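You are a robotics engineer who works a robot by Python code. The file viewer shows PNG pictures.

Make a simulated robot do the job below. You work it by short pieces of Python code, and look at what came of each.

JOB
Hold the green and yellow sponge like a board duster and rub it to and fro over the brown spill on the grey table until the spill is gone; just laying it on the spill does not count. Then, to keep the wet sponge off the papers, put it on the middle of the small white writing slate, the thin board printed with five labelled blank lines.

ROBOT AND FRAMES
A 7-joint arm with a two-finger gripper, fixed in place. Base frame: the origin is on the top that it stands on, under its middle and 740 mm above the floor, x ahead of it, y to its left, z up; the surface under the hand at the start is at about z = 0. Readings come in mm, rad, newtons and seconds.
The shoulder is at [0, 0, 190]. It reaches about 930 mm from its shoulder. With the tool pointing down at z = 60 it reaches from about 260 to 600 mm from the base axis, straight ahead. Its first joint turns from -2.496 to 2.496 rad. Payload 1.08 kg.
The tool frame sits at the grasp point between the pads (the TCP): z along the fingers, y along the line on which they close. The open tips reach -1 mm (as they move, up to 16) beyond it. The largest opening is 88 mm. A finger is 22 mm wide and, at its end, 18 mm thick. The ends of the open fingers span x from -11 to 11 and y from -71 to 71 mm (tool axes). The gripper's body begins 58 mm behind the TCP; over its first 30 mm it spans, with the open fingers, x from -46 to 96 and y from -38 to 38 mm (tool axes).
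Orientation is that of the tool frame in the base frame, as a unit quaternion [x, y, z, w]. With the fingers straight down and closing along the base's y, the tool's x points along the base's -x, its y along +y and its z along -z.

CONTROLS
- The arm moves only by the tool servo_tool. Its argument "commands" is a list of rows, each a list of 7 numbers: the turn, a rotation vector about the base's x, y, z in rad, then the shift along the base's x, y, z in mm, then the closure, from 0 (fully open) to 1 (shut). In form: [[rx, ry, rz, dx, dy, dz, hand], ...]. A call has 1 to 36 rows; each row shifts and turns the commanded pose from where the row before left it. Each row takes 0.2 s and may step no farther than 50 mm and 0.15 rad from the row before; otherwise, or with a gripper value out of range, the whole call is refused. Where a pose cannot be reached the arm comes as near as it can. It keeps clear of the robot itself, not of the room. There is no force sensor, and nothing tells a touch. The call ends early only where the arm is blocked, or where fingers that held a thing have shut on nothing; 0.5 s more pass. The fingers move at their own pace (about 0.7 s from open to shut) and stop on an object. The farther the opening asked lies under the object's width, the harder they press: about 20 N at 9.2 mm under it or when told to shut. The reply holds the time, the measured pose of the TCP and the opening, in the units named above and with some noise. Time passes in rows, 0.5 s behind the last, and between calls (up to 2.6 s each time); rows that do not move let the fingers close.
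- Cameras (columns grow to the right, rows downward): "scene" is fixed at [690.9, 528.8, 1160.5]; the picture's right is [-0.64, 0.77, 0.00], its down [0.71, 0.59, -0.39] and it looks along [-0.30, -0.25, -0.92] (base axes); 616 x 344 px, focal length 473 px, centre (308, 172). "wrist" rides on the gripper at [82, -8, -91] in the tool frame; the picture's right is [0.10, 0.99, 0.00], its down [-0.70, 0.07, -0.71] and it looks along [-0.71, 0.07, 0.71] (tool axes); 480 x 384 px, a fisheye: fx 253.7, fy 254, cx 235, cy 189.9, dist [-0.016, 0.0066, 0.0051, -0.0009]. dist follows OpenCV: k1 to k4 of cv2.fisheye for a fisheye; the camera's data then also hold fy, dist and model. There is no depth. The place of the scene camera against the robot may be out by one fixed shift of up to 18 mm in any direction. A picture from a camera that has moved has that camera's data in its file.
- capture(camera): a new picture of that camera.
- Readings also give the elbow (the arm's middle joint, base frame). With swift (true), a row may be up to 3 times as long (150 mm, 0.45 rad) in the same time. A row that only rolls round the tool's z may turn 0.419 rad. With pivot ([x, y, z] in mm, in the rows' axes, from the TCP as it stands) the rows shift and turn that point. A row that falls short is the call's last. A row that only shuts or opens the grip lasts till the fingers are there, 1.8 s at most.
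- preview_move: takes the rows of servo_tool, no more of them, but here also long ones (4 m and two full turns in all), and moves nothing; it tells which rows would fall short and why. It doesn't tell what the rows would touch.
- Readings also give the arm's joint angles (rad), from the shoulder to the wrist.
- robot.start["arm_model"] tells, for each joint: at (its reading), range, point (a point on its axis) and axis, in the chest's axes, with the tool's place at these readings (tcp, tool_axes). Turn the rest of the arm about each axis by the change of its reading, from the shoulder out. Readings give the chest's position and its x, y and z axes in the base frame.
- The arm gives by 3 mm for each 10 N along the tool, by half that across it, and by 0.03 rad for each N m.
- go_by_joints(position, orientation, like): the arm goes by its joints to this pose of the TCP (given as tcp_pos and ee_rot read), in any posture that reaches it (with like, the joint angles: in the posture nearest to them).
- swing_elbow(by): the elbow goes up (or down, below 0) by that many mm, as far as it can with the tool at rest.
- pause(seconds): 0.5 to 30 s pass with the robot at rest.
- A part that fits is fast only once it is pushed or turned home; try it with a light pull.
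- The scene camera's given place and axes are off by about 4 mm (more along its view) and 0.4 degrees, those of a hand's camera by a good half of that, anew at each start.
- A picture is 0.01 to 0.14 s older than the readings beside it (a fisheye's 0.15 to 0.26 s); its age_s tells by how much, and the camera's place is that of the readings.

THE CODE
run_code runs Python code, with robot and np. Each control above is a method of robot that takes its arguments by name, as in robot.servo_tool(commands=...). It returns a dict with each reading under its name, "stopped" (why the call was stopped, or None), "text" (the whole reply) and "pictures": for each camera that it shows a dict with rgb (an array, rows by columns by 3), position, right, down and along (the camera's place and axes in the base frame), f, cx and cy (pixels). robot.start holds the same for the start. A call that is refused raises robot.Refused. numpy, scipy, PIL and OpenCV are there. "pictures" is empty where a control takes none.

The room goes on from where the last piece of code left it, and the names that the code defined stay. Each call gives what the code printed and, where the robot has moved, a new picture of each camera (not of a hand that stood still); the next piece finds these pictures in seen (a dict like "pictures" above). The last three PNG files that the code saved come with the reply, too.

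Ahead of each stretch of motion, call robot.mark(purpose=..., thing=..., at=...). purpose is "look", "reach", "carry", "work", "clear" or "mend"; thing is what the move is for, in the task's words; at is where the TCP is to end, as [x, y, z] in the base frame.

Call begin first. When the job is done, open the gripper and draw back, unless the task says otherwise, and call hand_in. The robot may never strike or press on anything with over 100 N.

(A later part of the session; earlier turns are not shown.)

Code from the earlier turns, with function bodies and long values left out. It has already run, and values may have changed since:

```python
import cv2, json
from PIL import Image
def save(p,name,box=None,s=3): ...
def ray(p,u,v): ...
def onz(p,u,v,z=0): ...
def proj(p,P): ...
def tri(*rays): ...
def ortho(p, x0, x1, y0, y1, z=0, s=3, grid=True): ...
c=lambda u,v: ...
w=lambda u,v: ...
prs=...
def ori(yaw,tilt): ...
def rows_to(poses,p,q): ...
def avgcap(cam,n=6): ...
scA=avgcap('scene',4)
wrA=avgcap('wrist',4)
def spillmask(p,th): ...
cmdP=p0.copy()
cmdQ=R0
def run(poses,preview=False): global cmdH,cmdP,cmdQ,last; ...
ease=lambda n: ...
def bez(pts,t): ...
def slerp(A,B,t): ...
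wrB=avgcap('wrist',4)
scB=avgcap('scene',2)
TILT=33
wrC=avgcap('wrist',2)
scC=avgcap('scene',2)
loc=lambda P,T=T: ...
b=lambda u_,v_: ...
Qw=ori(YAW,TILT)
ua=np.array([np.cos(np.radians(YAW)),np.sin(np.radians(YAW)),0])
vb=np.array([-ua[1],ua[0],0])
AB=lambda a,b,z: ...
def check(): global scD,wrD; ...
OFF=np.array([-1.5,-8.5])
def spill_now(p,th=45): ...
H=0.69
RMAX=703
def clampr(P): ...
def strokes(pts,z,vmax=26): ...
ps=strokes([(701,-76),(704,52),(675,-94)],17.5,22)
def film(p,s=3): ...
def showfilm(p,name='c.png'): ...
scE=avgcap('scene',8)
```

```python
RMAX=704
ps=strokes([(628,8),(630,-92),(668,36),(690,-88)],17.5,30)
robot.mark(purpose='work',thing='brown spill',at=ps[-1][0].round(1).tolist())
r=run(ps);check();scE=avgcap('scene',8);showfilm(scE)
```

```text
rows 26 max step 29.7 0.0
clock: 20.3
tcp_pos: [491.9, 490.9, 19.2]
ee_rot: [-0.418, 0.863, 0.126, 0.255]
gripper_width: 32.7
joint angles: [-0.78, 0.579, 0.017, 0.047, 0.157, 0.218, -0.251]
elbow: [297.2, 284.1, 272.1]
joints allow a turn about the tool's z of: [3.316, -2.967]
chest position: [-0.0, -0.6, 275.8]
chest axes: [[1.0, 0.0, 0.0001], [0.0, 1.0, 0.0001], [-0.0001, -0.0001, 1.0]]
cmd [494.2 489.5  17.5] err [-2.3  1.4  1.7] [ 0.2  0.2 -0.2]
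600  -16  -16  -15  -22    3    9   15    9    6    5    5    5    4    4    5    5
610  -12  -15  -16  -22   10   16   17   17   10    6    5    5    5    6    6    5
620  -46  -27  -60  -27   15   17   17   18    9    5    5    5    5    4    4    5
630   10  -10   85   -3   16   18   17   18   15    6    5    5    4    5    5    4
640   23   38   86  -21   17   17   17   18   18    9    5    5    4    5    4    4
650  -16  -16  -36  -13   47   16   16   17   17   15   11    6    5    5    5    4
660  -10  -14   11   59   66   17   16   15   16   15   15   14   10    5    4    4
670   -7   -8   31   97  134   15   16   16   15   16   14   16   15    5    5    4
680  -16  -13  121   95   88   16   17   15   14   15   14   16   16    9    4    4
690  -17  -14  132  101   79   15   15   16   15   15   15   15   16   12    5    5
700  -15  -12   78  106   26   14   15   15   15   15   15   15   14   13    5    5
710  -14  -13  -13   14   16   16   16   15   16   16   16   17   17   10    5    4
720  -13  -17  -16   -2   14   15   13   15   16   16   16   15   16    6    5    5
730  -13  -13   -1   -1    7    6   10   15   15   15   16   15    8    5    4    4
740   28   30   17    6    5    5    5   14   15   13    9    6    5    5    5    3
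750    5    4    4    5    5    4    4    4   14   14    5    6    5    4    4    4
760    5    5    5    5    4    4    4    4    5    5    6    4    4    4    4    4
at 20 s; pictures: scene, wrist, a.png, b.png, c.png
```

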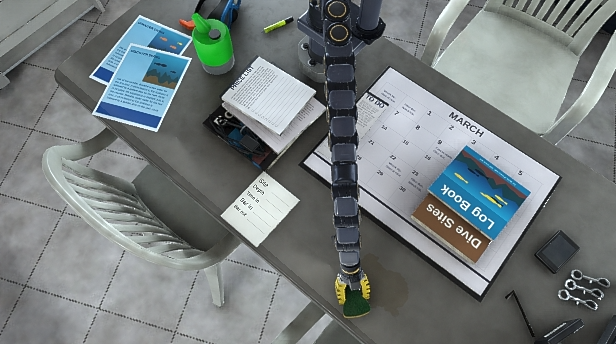

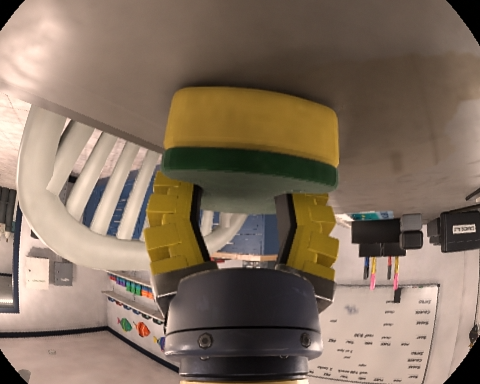

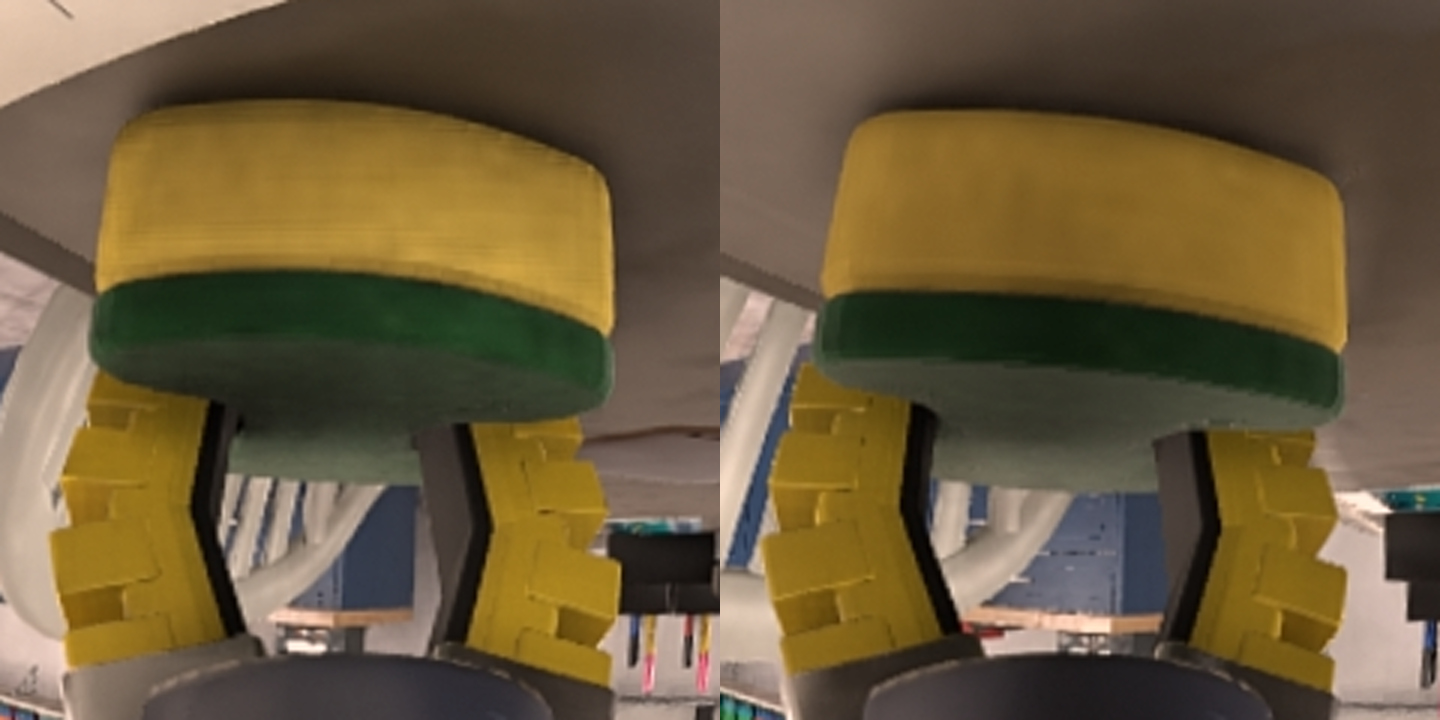

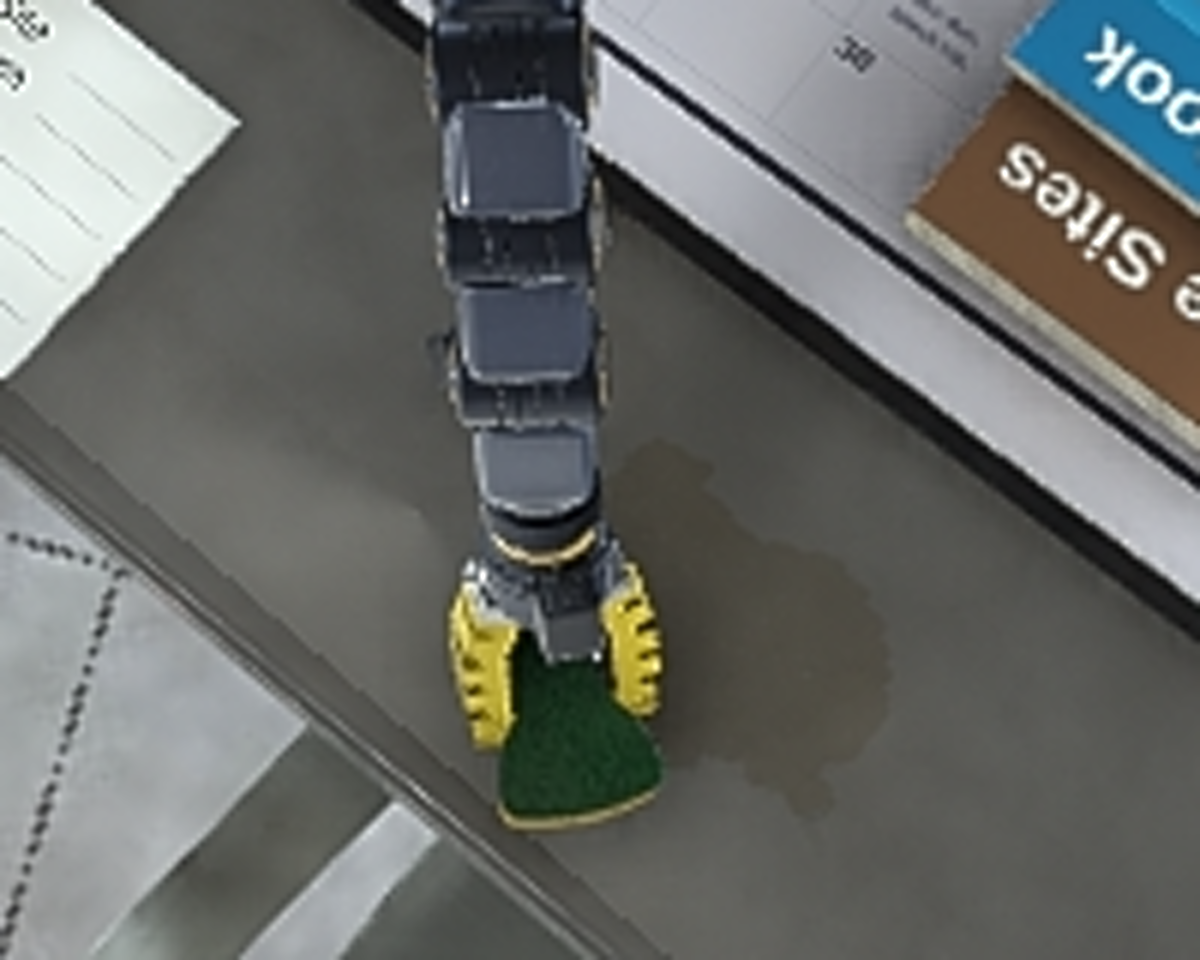

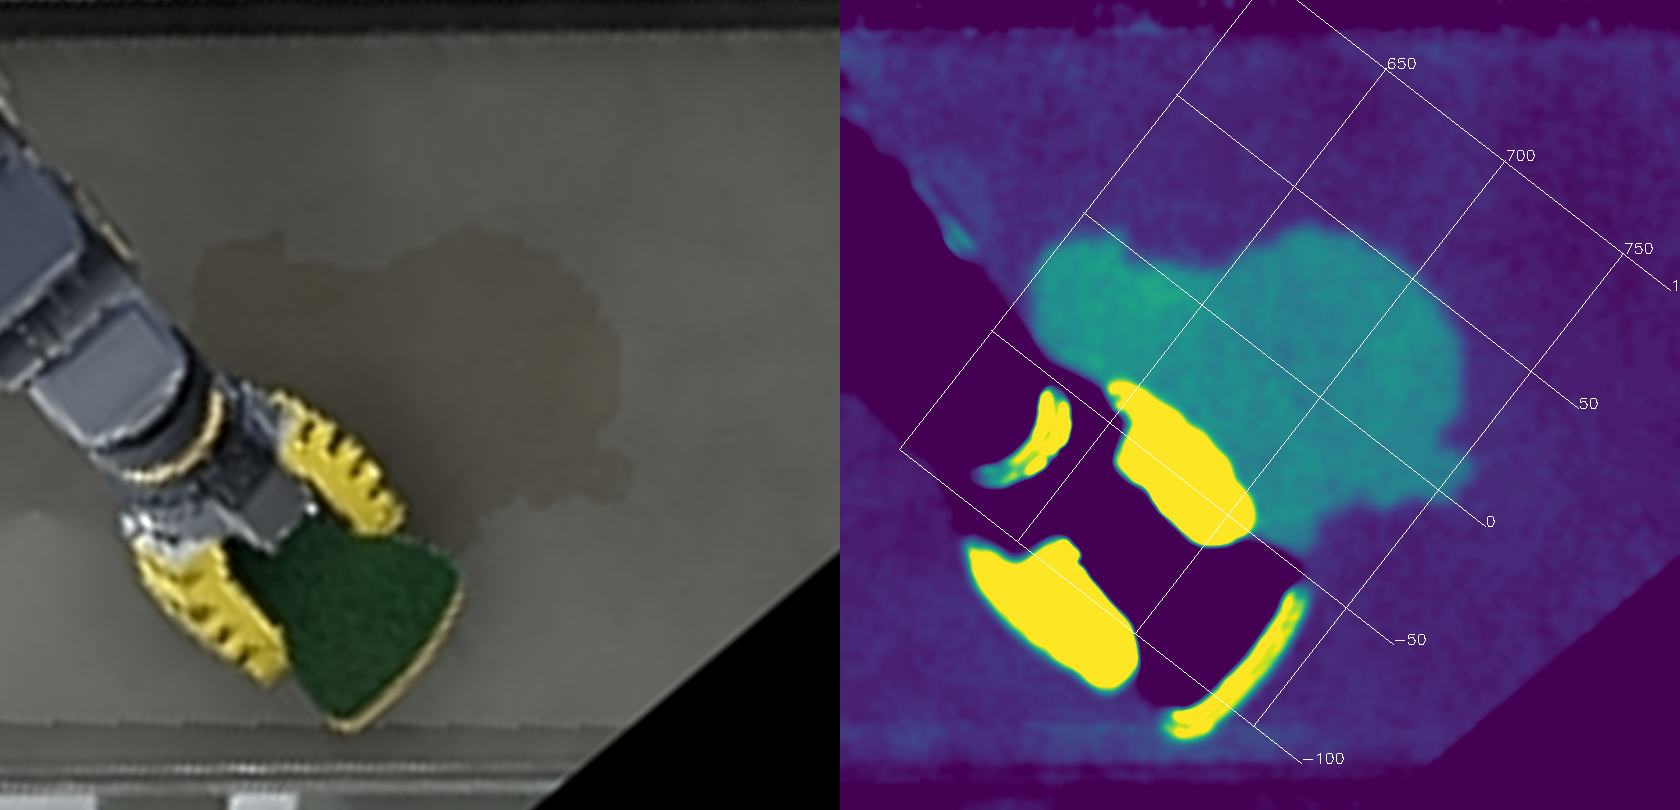

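```python
ps=strokes([(704,52),(702,-76),(690,48)],17.5,32)
robot.mark(purpose='work',thing='brown spill',at=ps[-1][0].round(1).tolist())
r=run(ps);check();scE=avgcap('scene',8);showfilm(scE)
```

```text
rows 21 max step 31.3 0.0
clock: 24.8
tcp_pos: [385.8, 572.5, 18.1]
ee_rot: [-0.419, 0.863, 0.125, 0.255]
gripper_width: 32.7
joint angles: [-1.044, 0.569, 0.037, 0.066, -0.049, 0.201, 0.103]
elbow: [222.7, 346.3, 278.1]
joints allow a turn about the tool's z of: [2.967, -3.316]
chest position: [-0.0, -0.6, 275.8]
chest axes: [[1.0, 0.0, 0.0001], [0.0, 1.0, 0.0001], [-0.0001, -0.0001, 1.0]]
cmd [387.  573.3  17.5] err [-1.2 -0.8  0.6] [ 0.1  0.1 -0.2]
600    5    5    6    5    5    8   12    7    5    5    6    5    5   -5  -26  -17
610    5    6    6    6   12   14   14   14    9    6    6    5    5  -18  -17  -20
620    5    7    8   15   14   14   14   14    8    5    6    5    1    9  -27  -36
630    6   10   12   14   16   16   15   16   15    7    7    3  -11   44   22  -14
640   11   13   13   14   14   16   16   17   18    9   12   33  -13  -24   30   52
650    9   12   14   14   16   16   16   18   17   14   66   68  -27  -18   -9  -13
660   11   11   14   14   13   16   16   16   16   18   99   99   51   -3   -7  -20
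670   11   11   12   13   14   16   17   19   15   58  109   96   92  -12   -2  -11
680   10   11   12   13   14   17   17   17   17  112   81  101   10  -12  -15  -14
690    7   10   11   12   14   15   16   17   16   72  100   72    1  -17  -17    3
700    5   10   10   13   13   14   15   15   16   68  109   80  -16  -17  -12  -11
710    4    8   12   13   13   14   14   16   17   12   78   13  -11  -13  -14  -15
720    3    5    8   11   12   13   14   17   18   15   59   -5   -9  -10  -15  -15
730    4    4    4    6    6    6   10   15   14   20   48    4   -7  -10  -13  -12
740    3    3    4    5    4    5    6   12   13   16   33   50   43   39   33   33
750    3    3    4    3    4    4    5    5   12   13    7    7    7    7    7    5
760    4    3    4    3    3    3    4    5    7    8    7    7    7    6    6    6
at 25 s; pictures: scene, wrist, a.png, b.png, c.png
```

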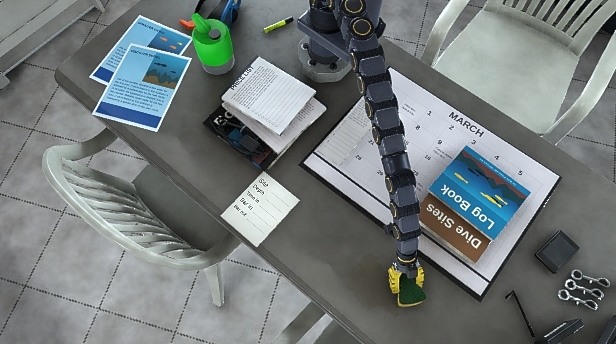

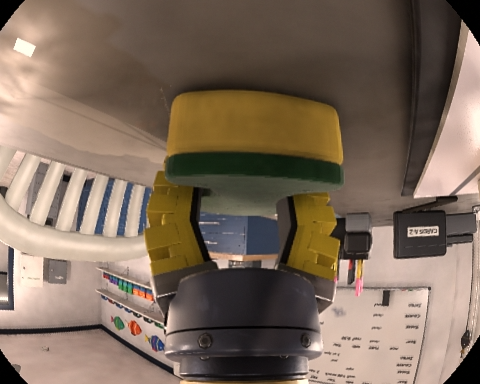

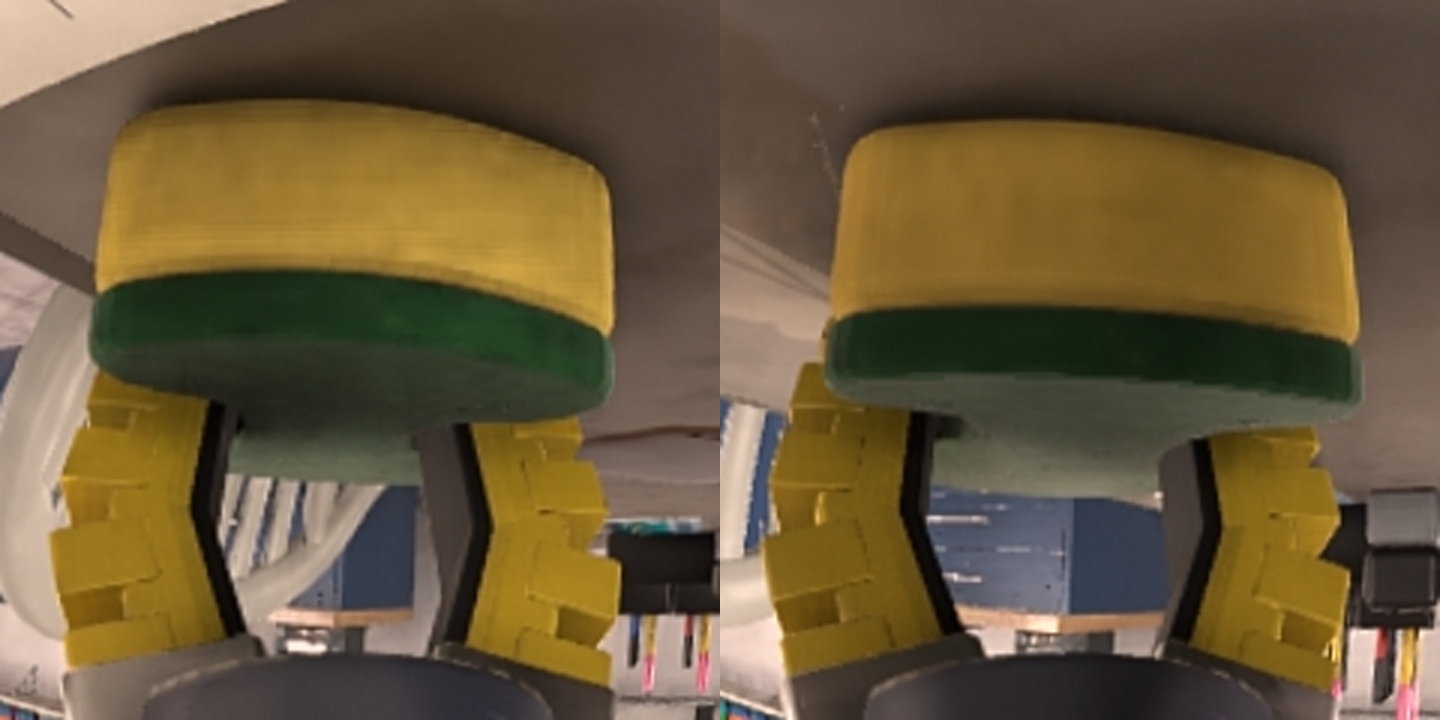

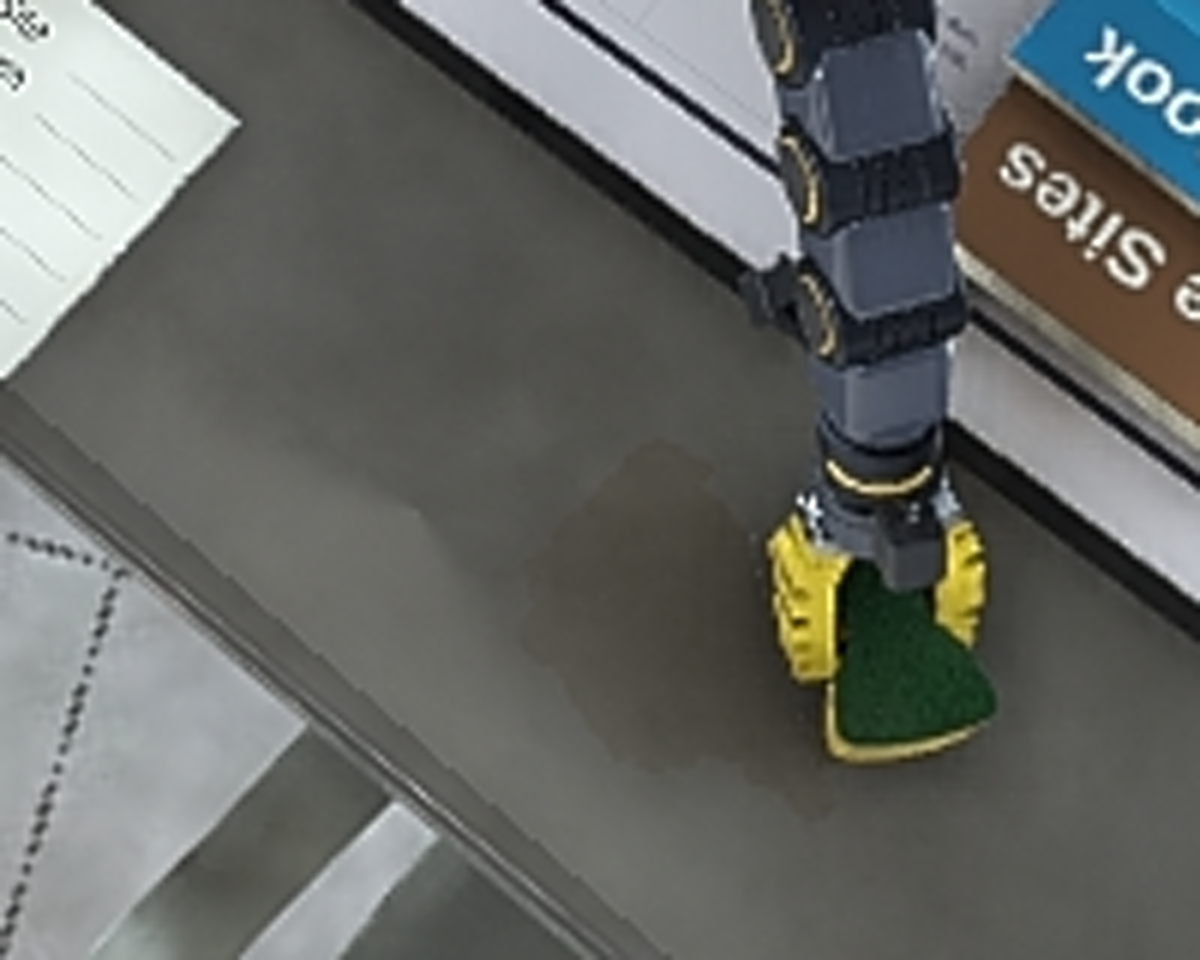

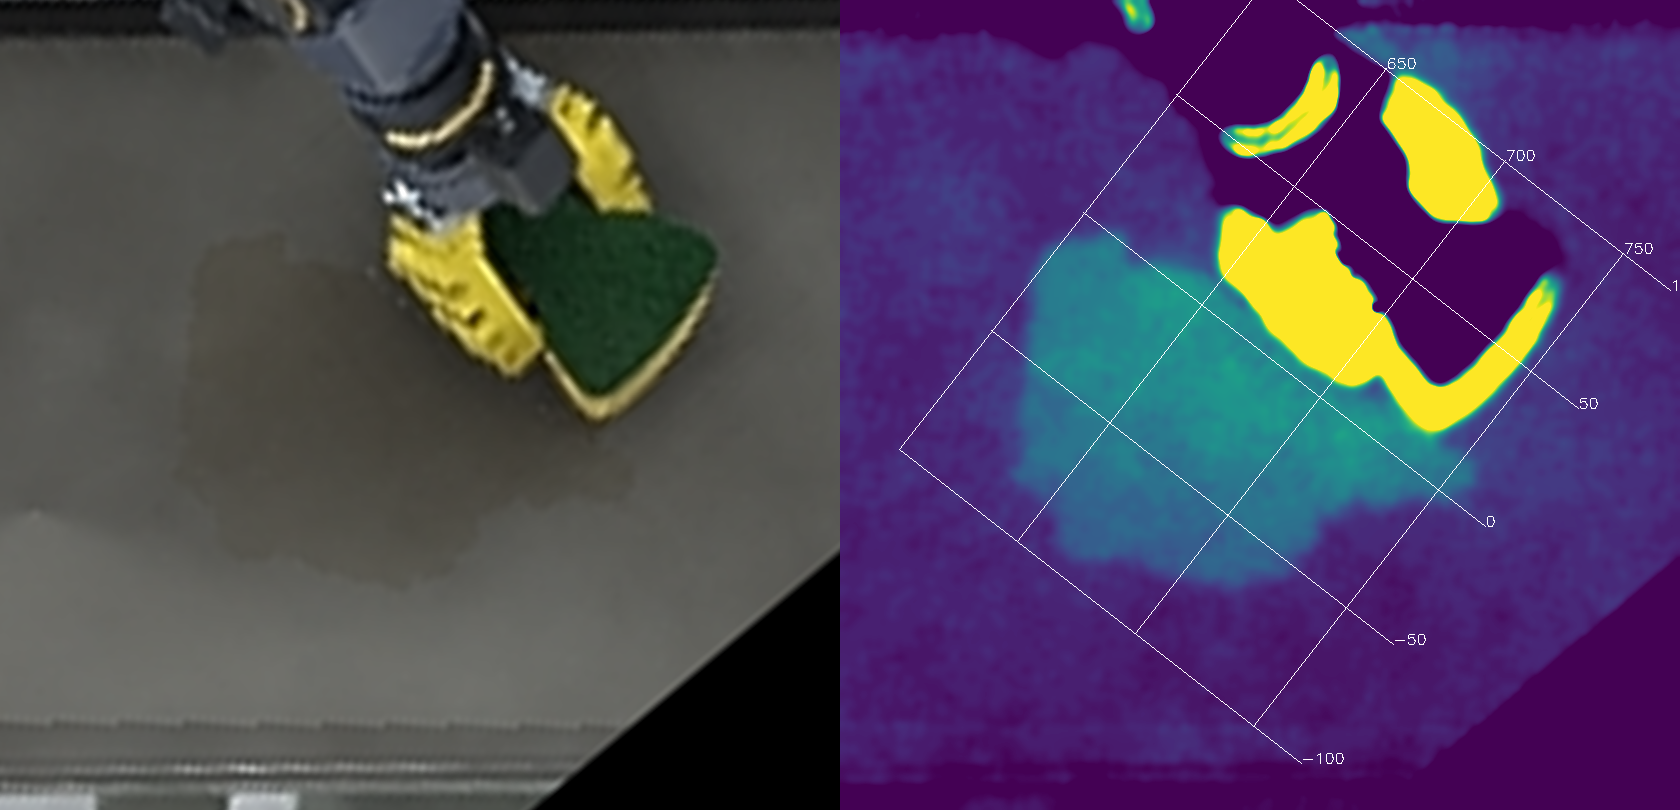

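```python
scPrev=scE
last=robot.pause(seconds=10);print(last['text'])
check();scE=avgcap('scene',8);showfilm(scE)
```

```text
clock: 34.8
tcp_pos: [385.8, 572.5, 18.0]
ee_rot: [-0.419, 0.863, 0.125, 0.255]
gripper_width: 32.7
joint angles: [-1.042, 0.569, 0.035, 0.066, -0.049, 0.201, 0.103]
elbow: [222.7, 346.3, 278.1]
chest position: [-0.0, -0.6, 275.8]
chest axes: [[1.0, 0.0, 0.0001], [0.0, 1.0, 0.0001], [-0.0001, -0.0001, 1.0]]
600    4    5    4    6    5    7    7    6    5    5    5    5    5   -3  -25  -18
610    5    5    6    5    7    9    9    9    6    6    6    5    3  -16  -19  -20
620    6    6    7    8    8    8    9   10    6    7    5    5    1    0  -21  -43
630    5    7    7    9    9    9   10   11   10    7    7    5   -6   37   32  -15
640    7    8    9    9    9   10   11   12   12    9   12   35   -6  -21   21   52
650    5    8    9   10   10   10   11   11   12   40  107   84  -23  -16  -12  -16
660    7    9    9   10    9   11   10   10   12   44   99  125   62    3   -9  -17
670    7    7    9    9    9   11   12   13   10   56  109   92   80  -10    0  -11
680    6    7    8   10    9   12   12   12   11   83   93  102   66  -16  -16  -13
690    5    6    7    9   10   11   12   11   11   71   93   74   -8  -22  -21   -2
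700    5    6    6    7    9    9   10   12   12   36   88   68  -17  -15  -12   -3
710    4    6    7    7    7    9   11   11   12   10   34  -10  -13  -14  -12  -17
720    4    5    7    7    8    9    9   13   12   12   36   -8   -9  -13  -17  -16
730    4    4    4    5    5    6    8   11   10   22   53   -8   -9  -10  -12  -14
740    4    4    4    5    4    5    6    9    9   10   45   53   41   39   34   26
750    4    3    4    4    4    3    5    5    8    8    6    7    7    7    7    6
760    4    3    3    3    3    4    5    5    6    6    6    6    6    6    6    7
at 35 s; pictures: scene, wrist, a.png, b.png, c.png
```

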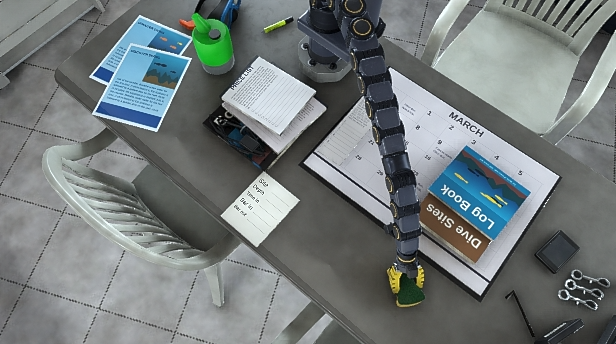

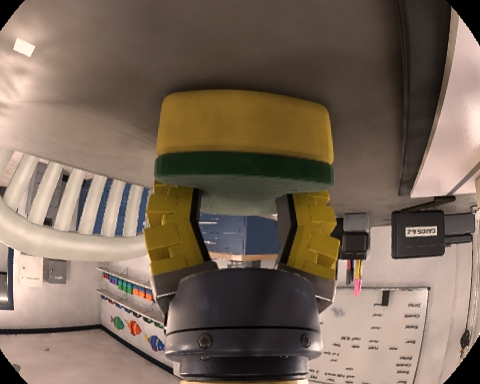

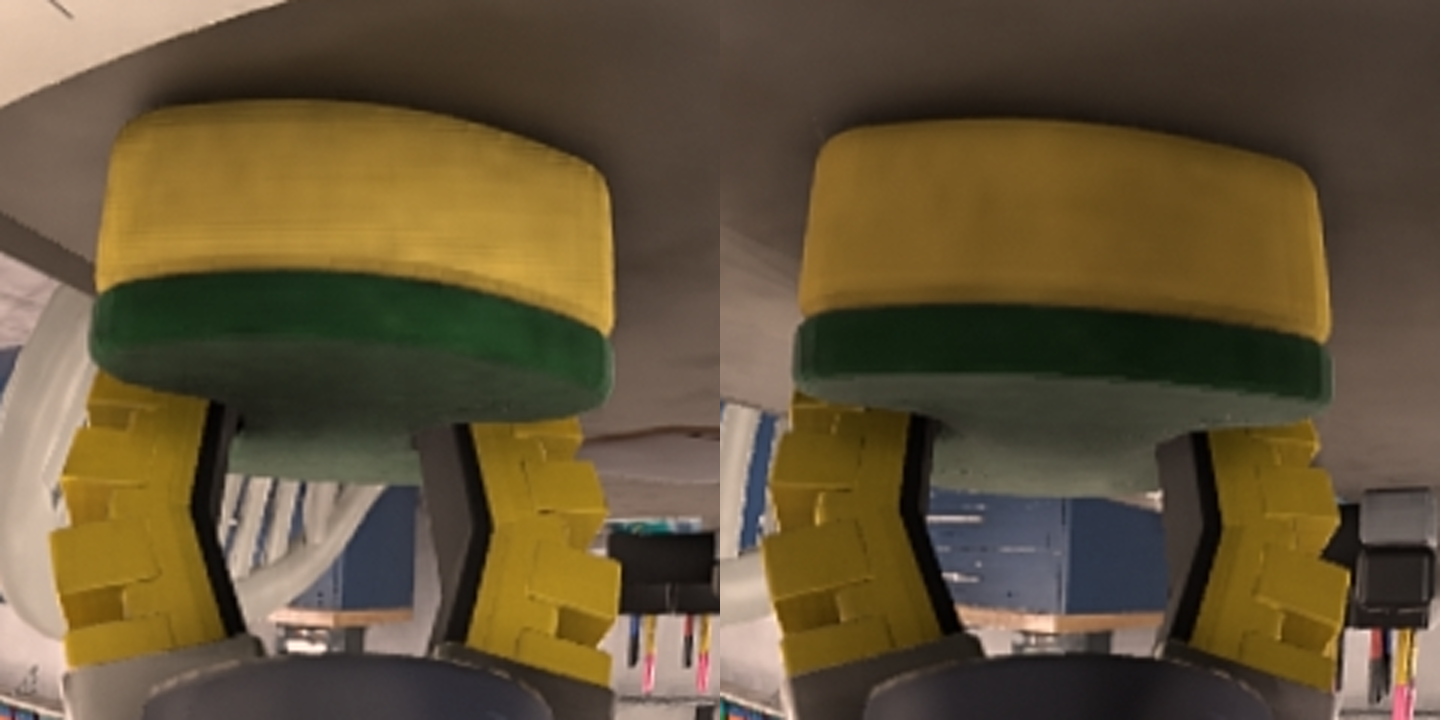

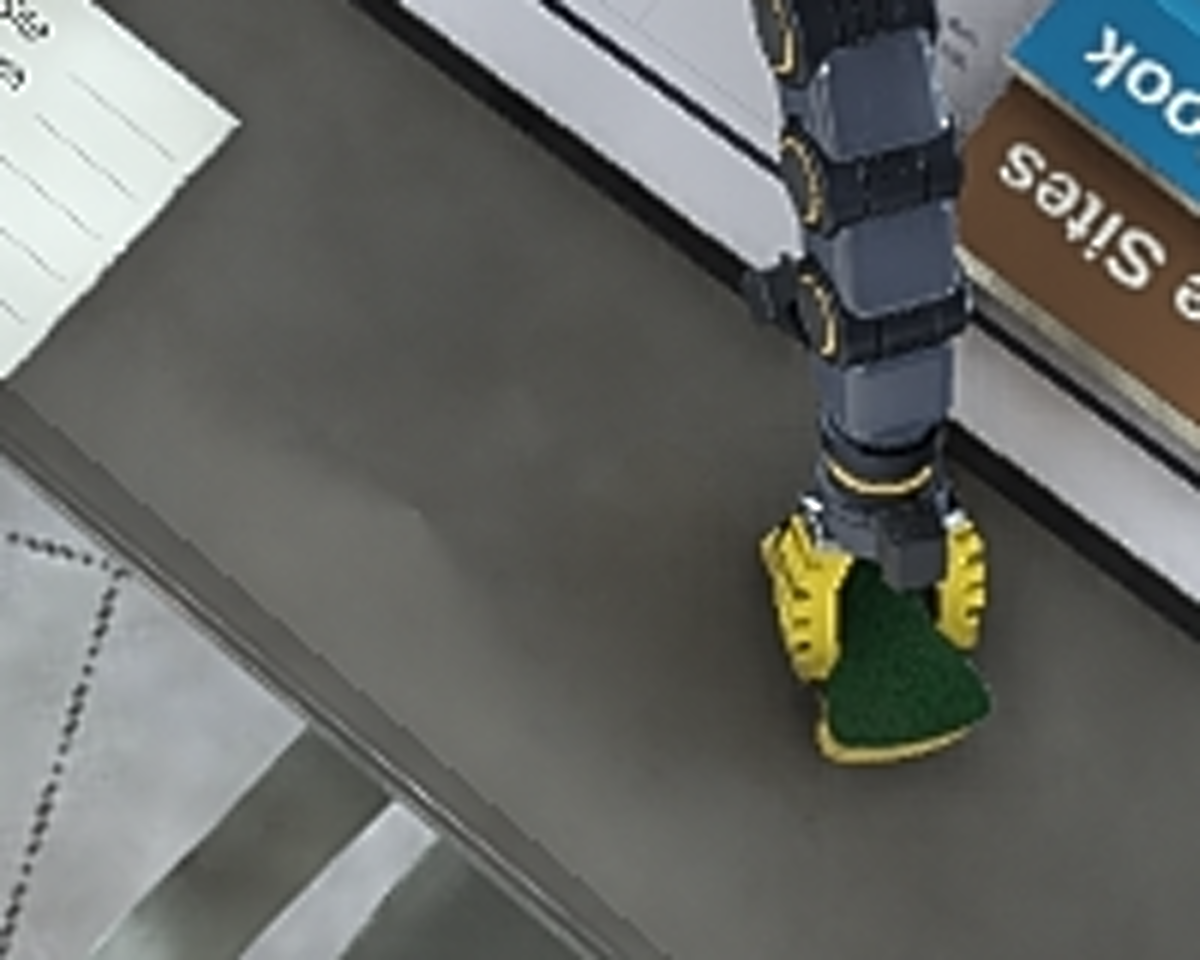

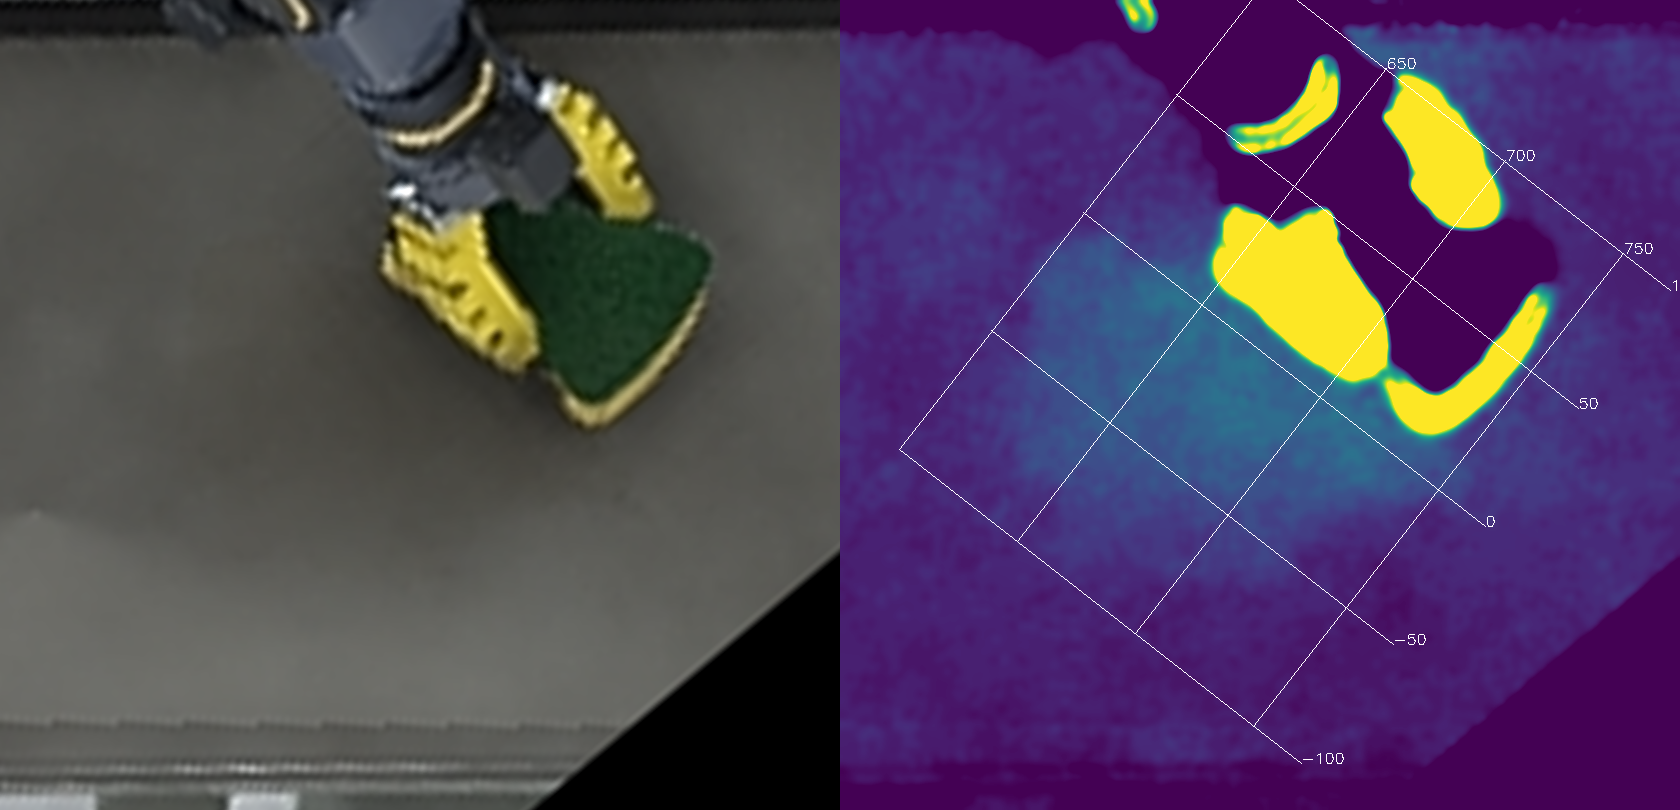

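```python
print('corner',tri(ray(wrA,*w(845,408)),ray(wrC,*w(244,332)),ray(wrB,134.5,69)))
for z in(0,3,5):
    print(z,onz(wrA,*w(845,408),z),onz(wrB,134.5,69,z),onz(wrC,*w(244,332),z))
cs=np.array([onz(wrA,*prs['slate%d'%i][1],3) for i in(1,2,3,4)]);print(cs,cs.mean(0))
cs=np.array([onz(scA,*prs['slate%d'%i][0],3) for i in(1,2,3,4)]);print(cs.mean(0)[:2]+OFF)
save(wrC,'a.png',(40,40,200,140),8);save(wrB,'b.png',(100,20,200,100),10)
Qs=ori(2,TILT);PL=np.array([470,173,22.])
carry=[(bez([cmdP,cmdP+[0,-10,65],[480,400,90],PL+[0,0,70],PL],t),slerp(cmdQ,Qs,min(1,t/0.92)),H) for t in ease(20)]
run(carry,True);print(np.array([p[0] for p in carry]))
```

```text
corner (array([552.2, 238.7,   0.2]), [np.float64(2.4943798389833636), np.float64(1.7403421553762075), np.float64(0.7642102449681091)])
0 [553.5 236.6   0. ] [552.1 239.6  -0. ] [551.4 240.3   0. ]
3 [551.6 235.7   3. ] [548.9 237.5   3. ] [545.4 237.6   3. ]
5 [550.4 235.2   5. ] [546.8 236.2   5. ] [541.4 235.8   5. ]
[[392.4 110.3   3. ]
 [389.5 234.9   3. ]
 [551.6 235.7   3. ]
 [553.1 109.1   3. ]] [471.7 172.5   3. ]
[468.2 174.1]
rows 20 max step 47.1 0.074
every row is in reach
[[387.  573.   19.1]
 [387.3 571.8  23.7]
 [388.5 568.4  30.7]
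 [391.4 561.4  39.4]
 [396.6 548.9  48.8]
 [404.4 529.5  58. ]
 [414.3 502.2  66.3]
 [425.7 467.3  73. ]
 [437.2 426.   77.6]
 [447.8 380.7  79.8]
 [456.5 334.4  79.5]
 [462.9 290.5  76.5]
 [467.  252.   71. ]
 [469.1 221.   63.5]
 [470.  198.7  54.5]
 [470.2 184.4  45. ]
 [470.1 176.9  36. ]
 [470.  173.8  28.6]
 [470.  173.1  23.7]
 [470.  173.   22. ]]
at 35 s; pictures: scene, wrist, a.png, b.png
```

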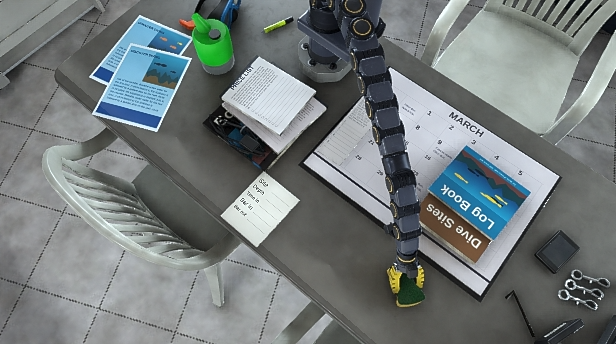

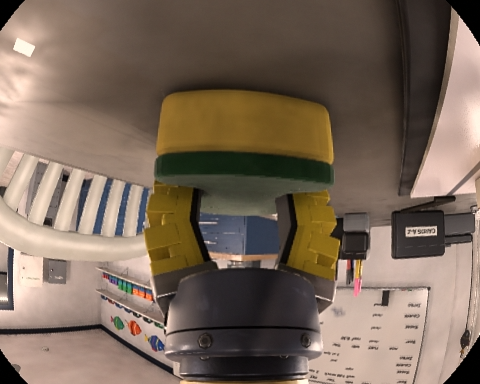

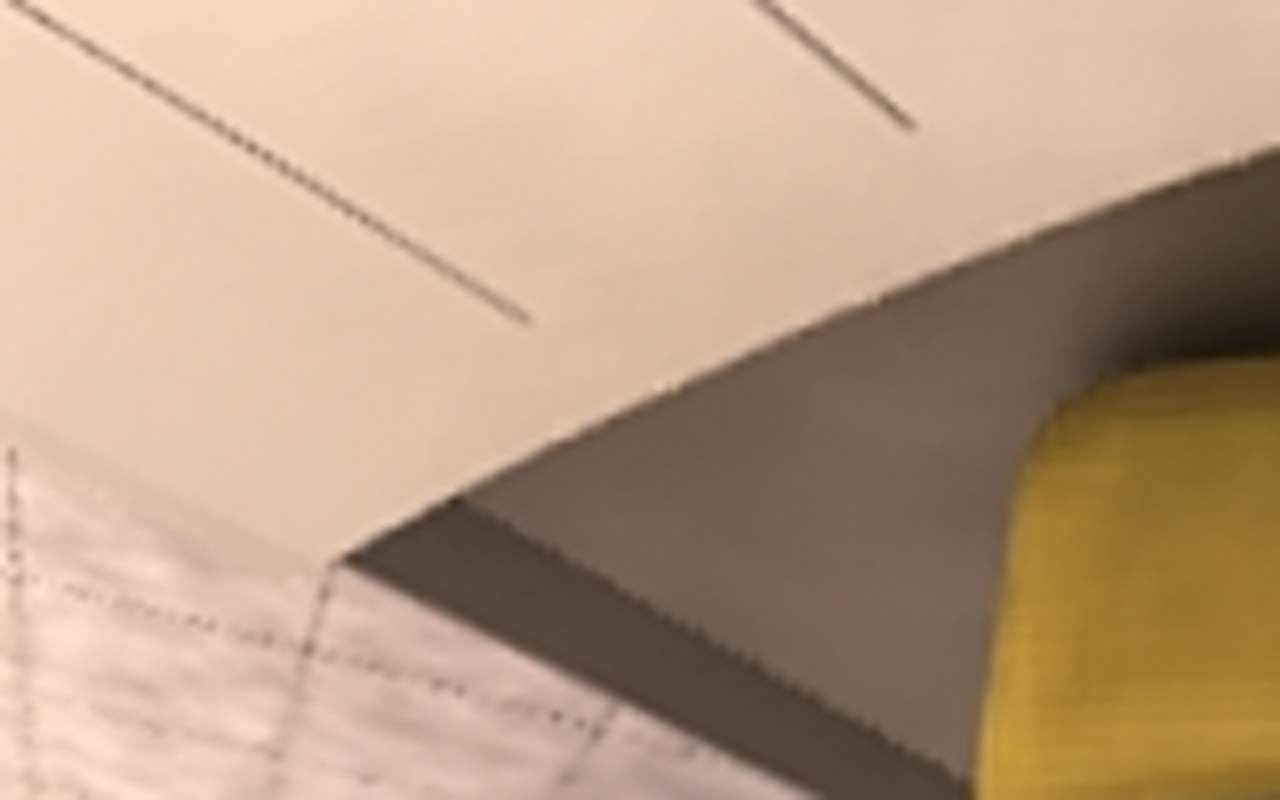

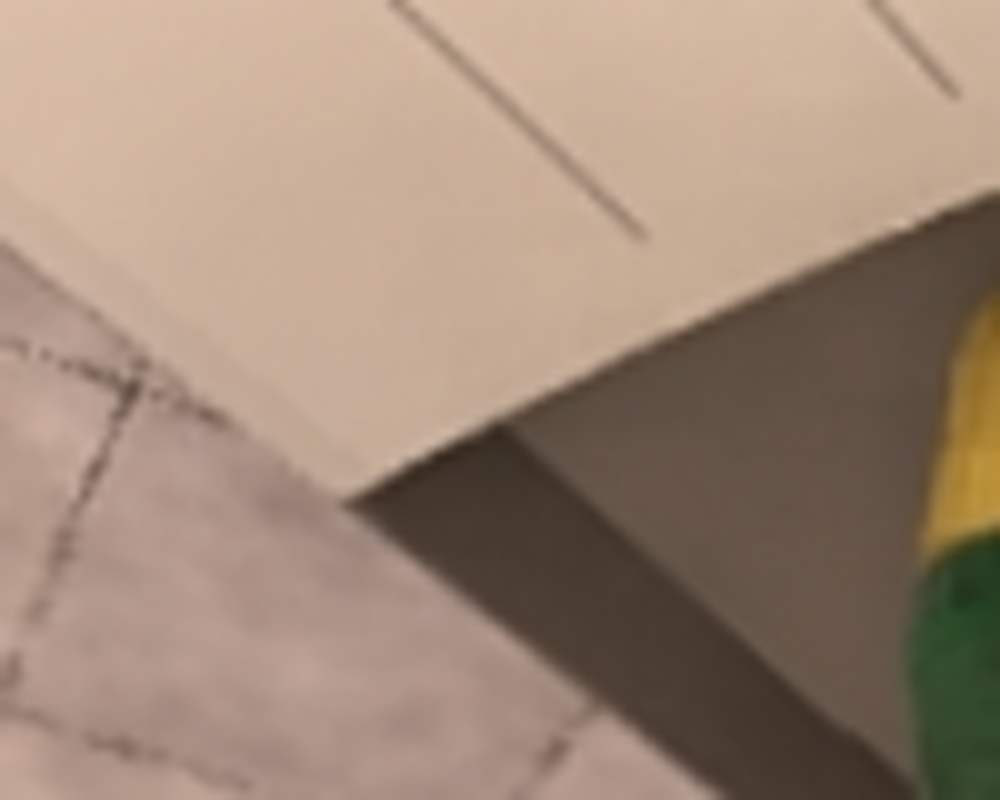

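```python
PL=np.array([469.5,174,21.])
carry=[(bez([cmdP,cmdP+[0,-10,65],[480,400,90],PL+[0,0,70],PL],t),slerp(cmdQ,Qs,min(1,t/0.92)),H) for t in ease(20)]
robot.mark(purpose='carry',thing='green and yellow sponge',at=PL.tolist())
r=run(carry);check();scE=avgcap('scene',8);showfilm(scE)
Image.fromarray(ortho(scE,300,580,60,400,z=3,s=4)).save('b.png')
```

```text
rows 20 max step 47.0 0.074
clock: 39.7
tcp_pos: [469.2, 174.0, 23.4]
ee_rot: [-0.018, 0.958, 0.006, 0.286]
gripper_width: 33.3
joint angles: [-0.845, 0.346, 0.503, 0.426, -2.501, 0.175, 2.213]
elbow: [306.3, 106.7, 365.0]
joints allow a turn about the tool's z of: [0.873, -6.283]
chest position: [-0.0, -0.6, 275.8]
chest axes: [[1.0, 0.0, 0.0001], [0.0, 1.0, 0.0], [-0.0001, 0.0, 1.0]]
cmd [469.5 174.   21. ] err [-0.3  0.   2.4] [ 0.1 -0.2  0.2]
600    5    4    6    5    5    6    6    4    5    5    4    4    4    4    4    5
610    4    5    6    4    5    6    6    5    5    5    4    4    4    4    4    5
620    5    6    5    6    5    5    6    6    6    4    4    4    4    4    4    5
630    4    5    5    6    6    5    5    6    6    5    4    4    4    4    5    3
640    4    6    6    5    5    5    6    6    6    5    4    4    4    4    4    4
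650    4    5    5    5    6    6    4    6    6    6    5    4    4    3    4    4
660    5    5    4    5    6    5    5    6    5    5    6    5    5    4    3    4
670    5    4    4    5    5    5    5    6    4    5    5    6    5    5    4    4
680    4    5    3    5    4    5    5    5    3    4    5    5    6    5    5    4
690    5    4    4    5    5    5    4    5    4    4    6    5    6    5    4    5
700    4    4    4    4    5    4    4    4    4    5    5    5    6    6    4    4
710    3    4    5    5    4    5    5    4    5    6    5    6    6    5    4    4
720    4    3    4    4    5    5    4    6    5    5    5    6    5    4    5    4
730    4    3    4    3    3    4    5    5    5    6    5    6    5    4    4    4
740    3    3    3    3    3    3    4    5    5    6    5    5    4    5    4    3
750    3    2    3    3    3    3    3    4    5    5    5    5    4    4    4    4
760    3    3    3    3    3    3    3    4    4    5    5    5    4    4    4    4
at 40 s; pictures: scene, wrist, a.png, c.png, b.png
```

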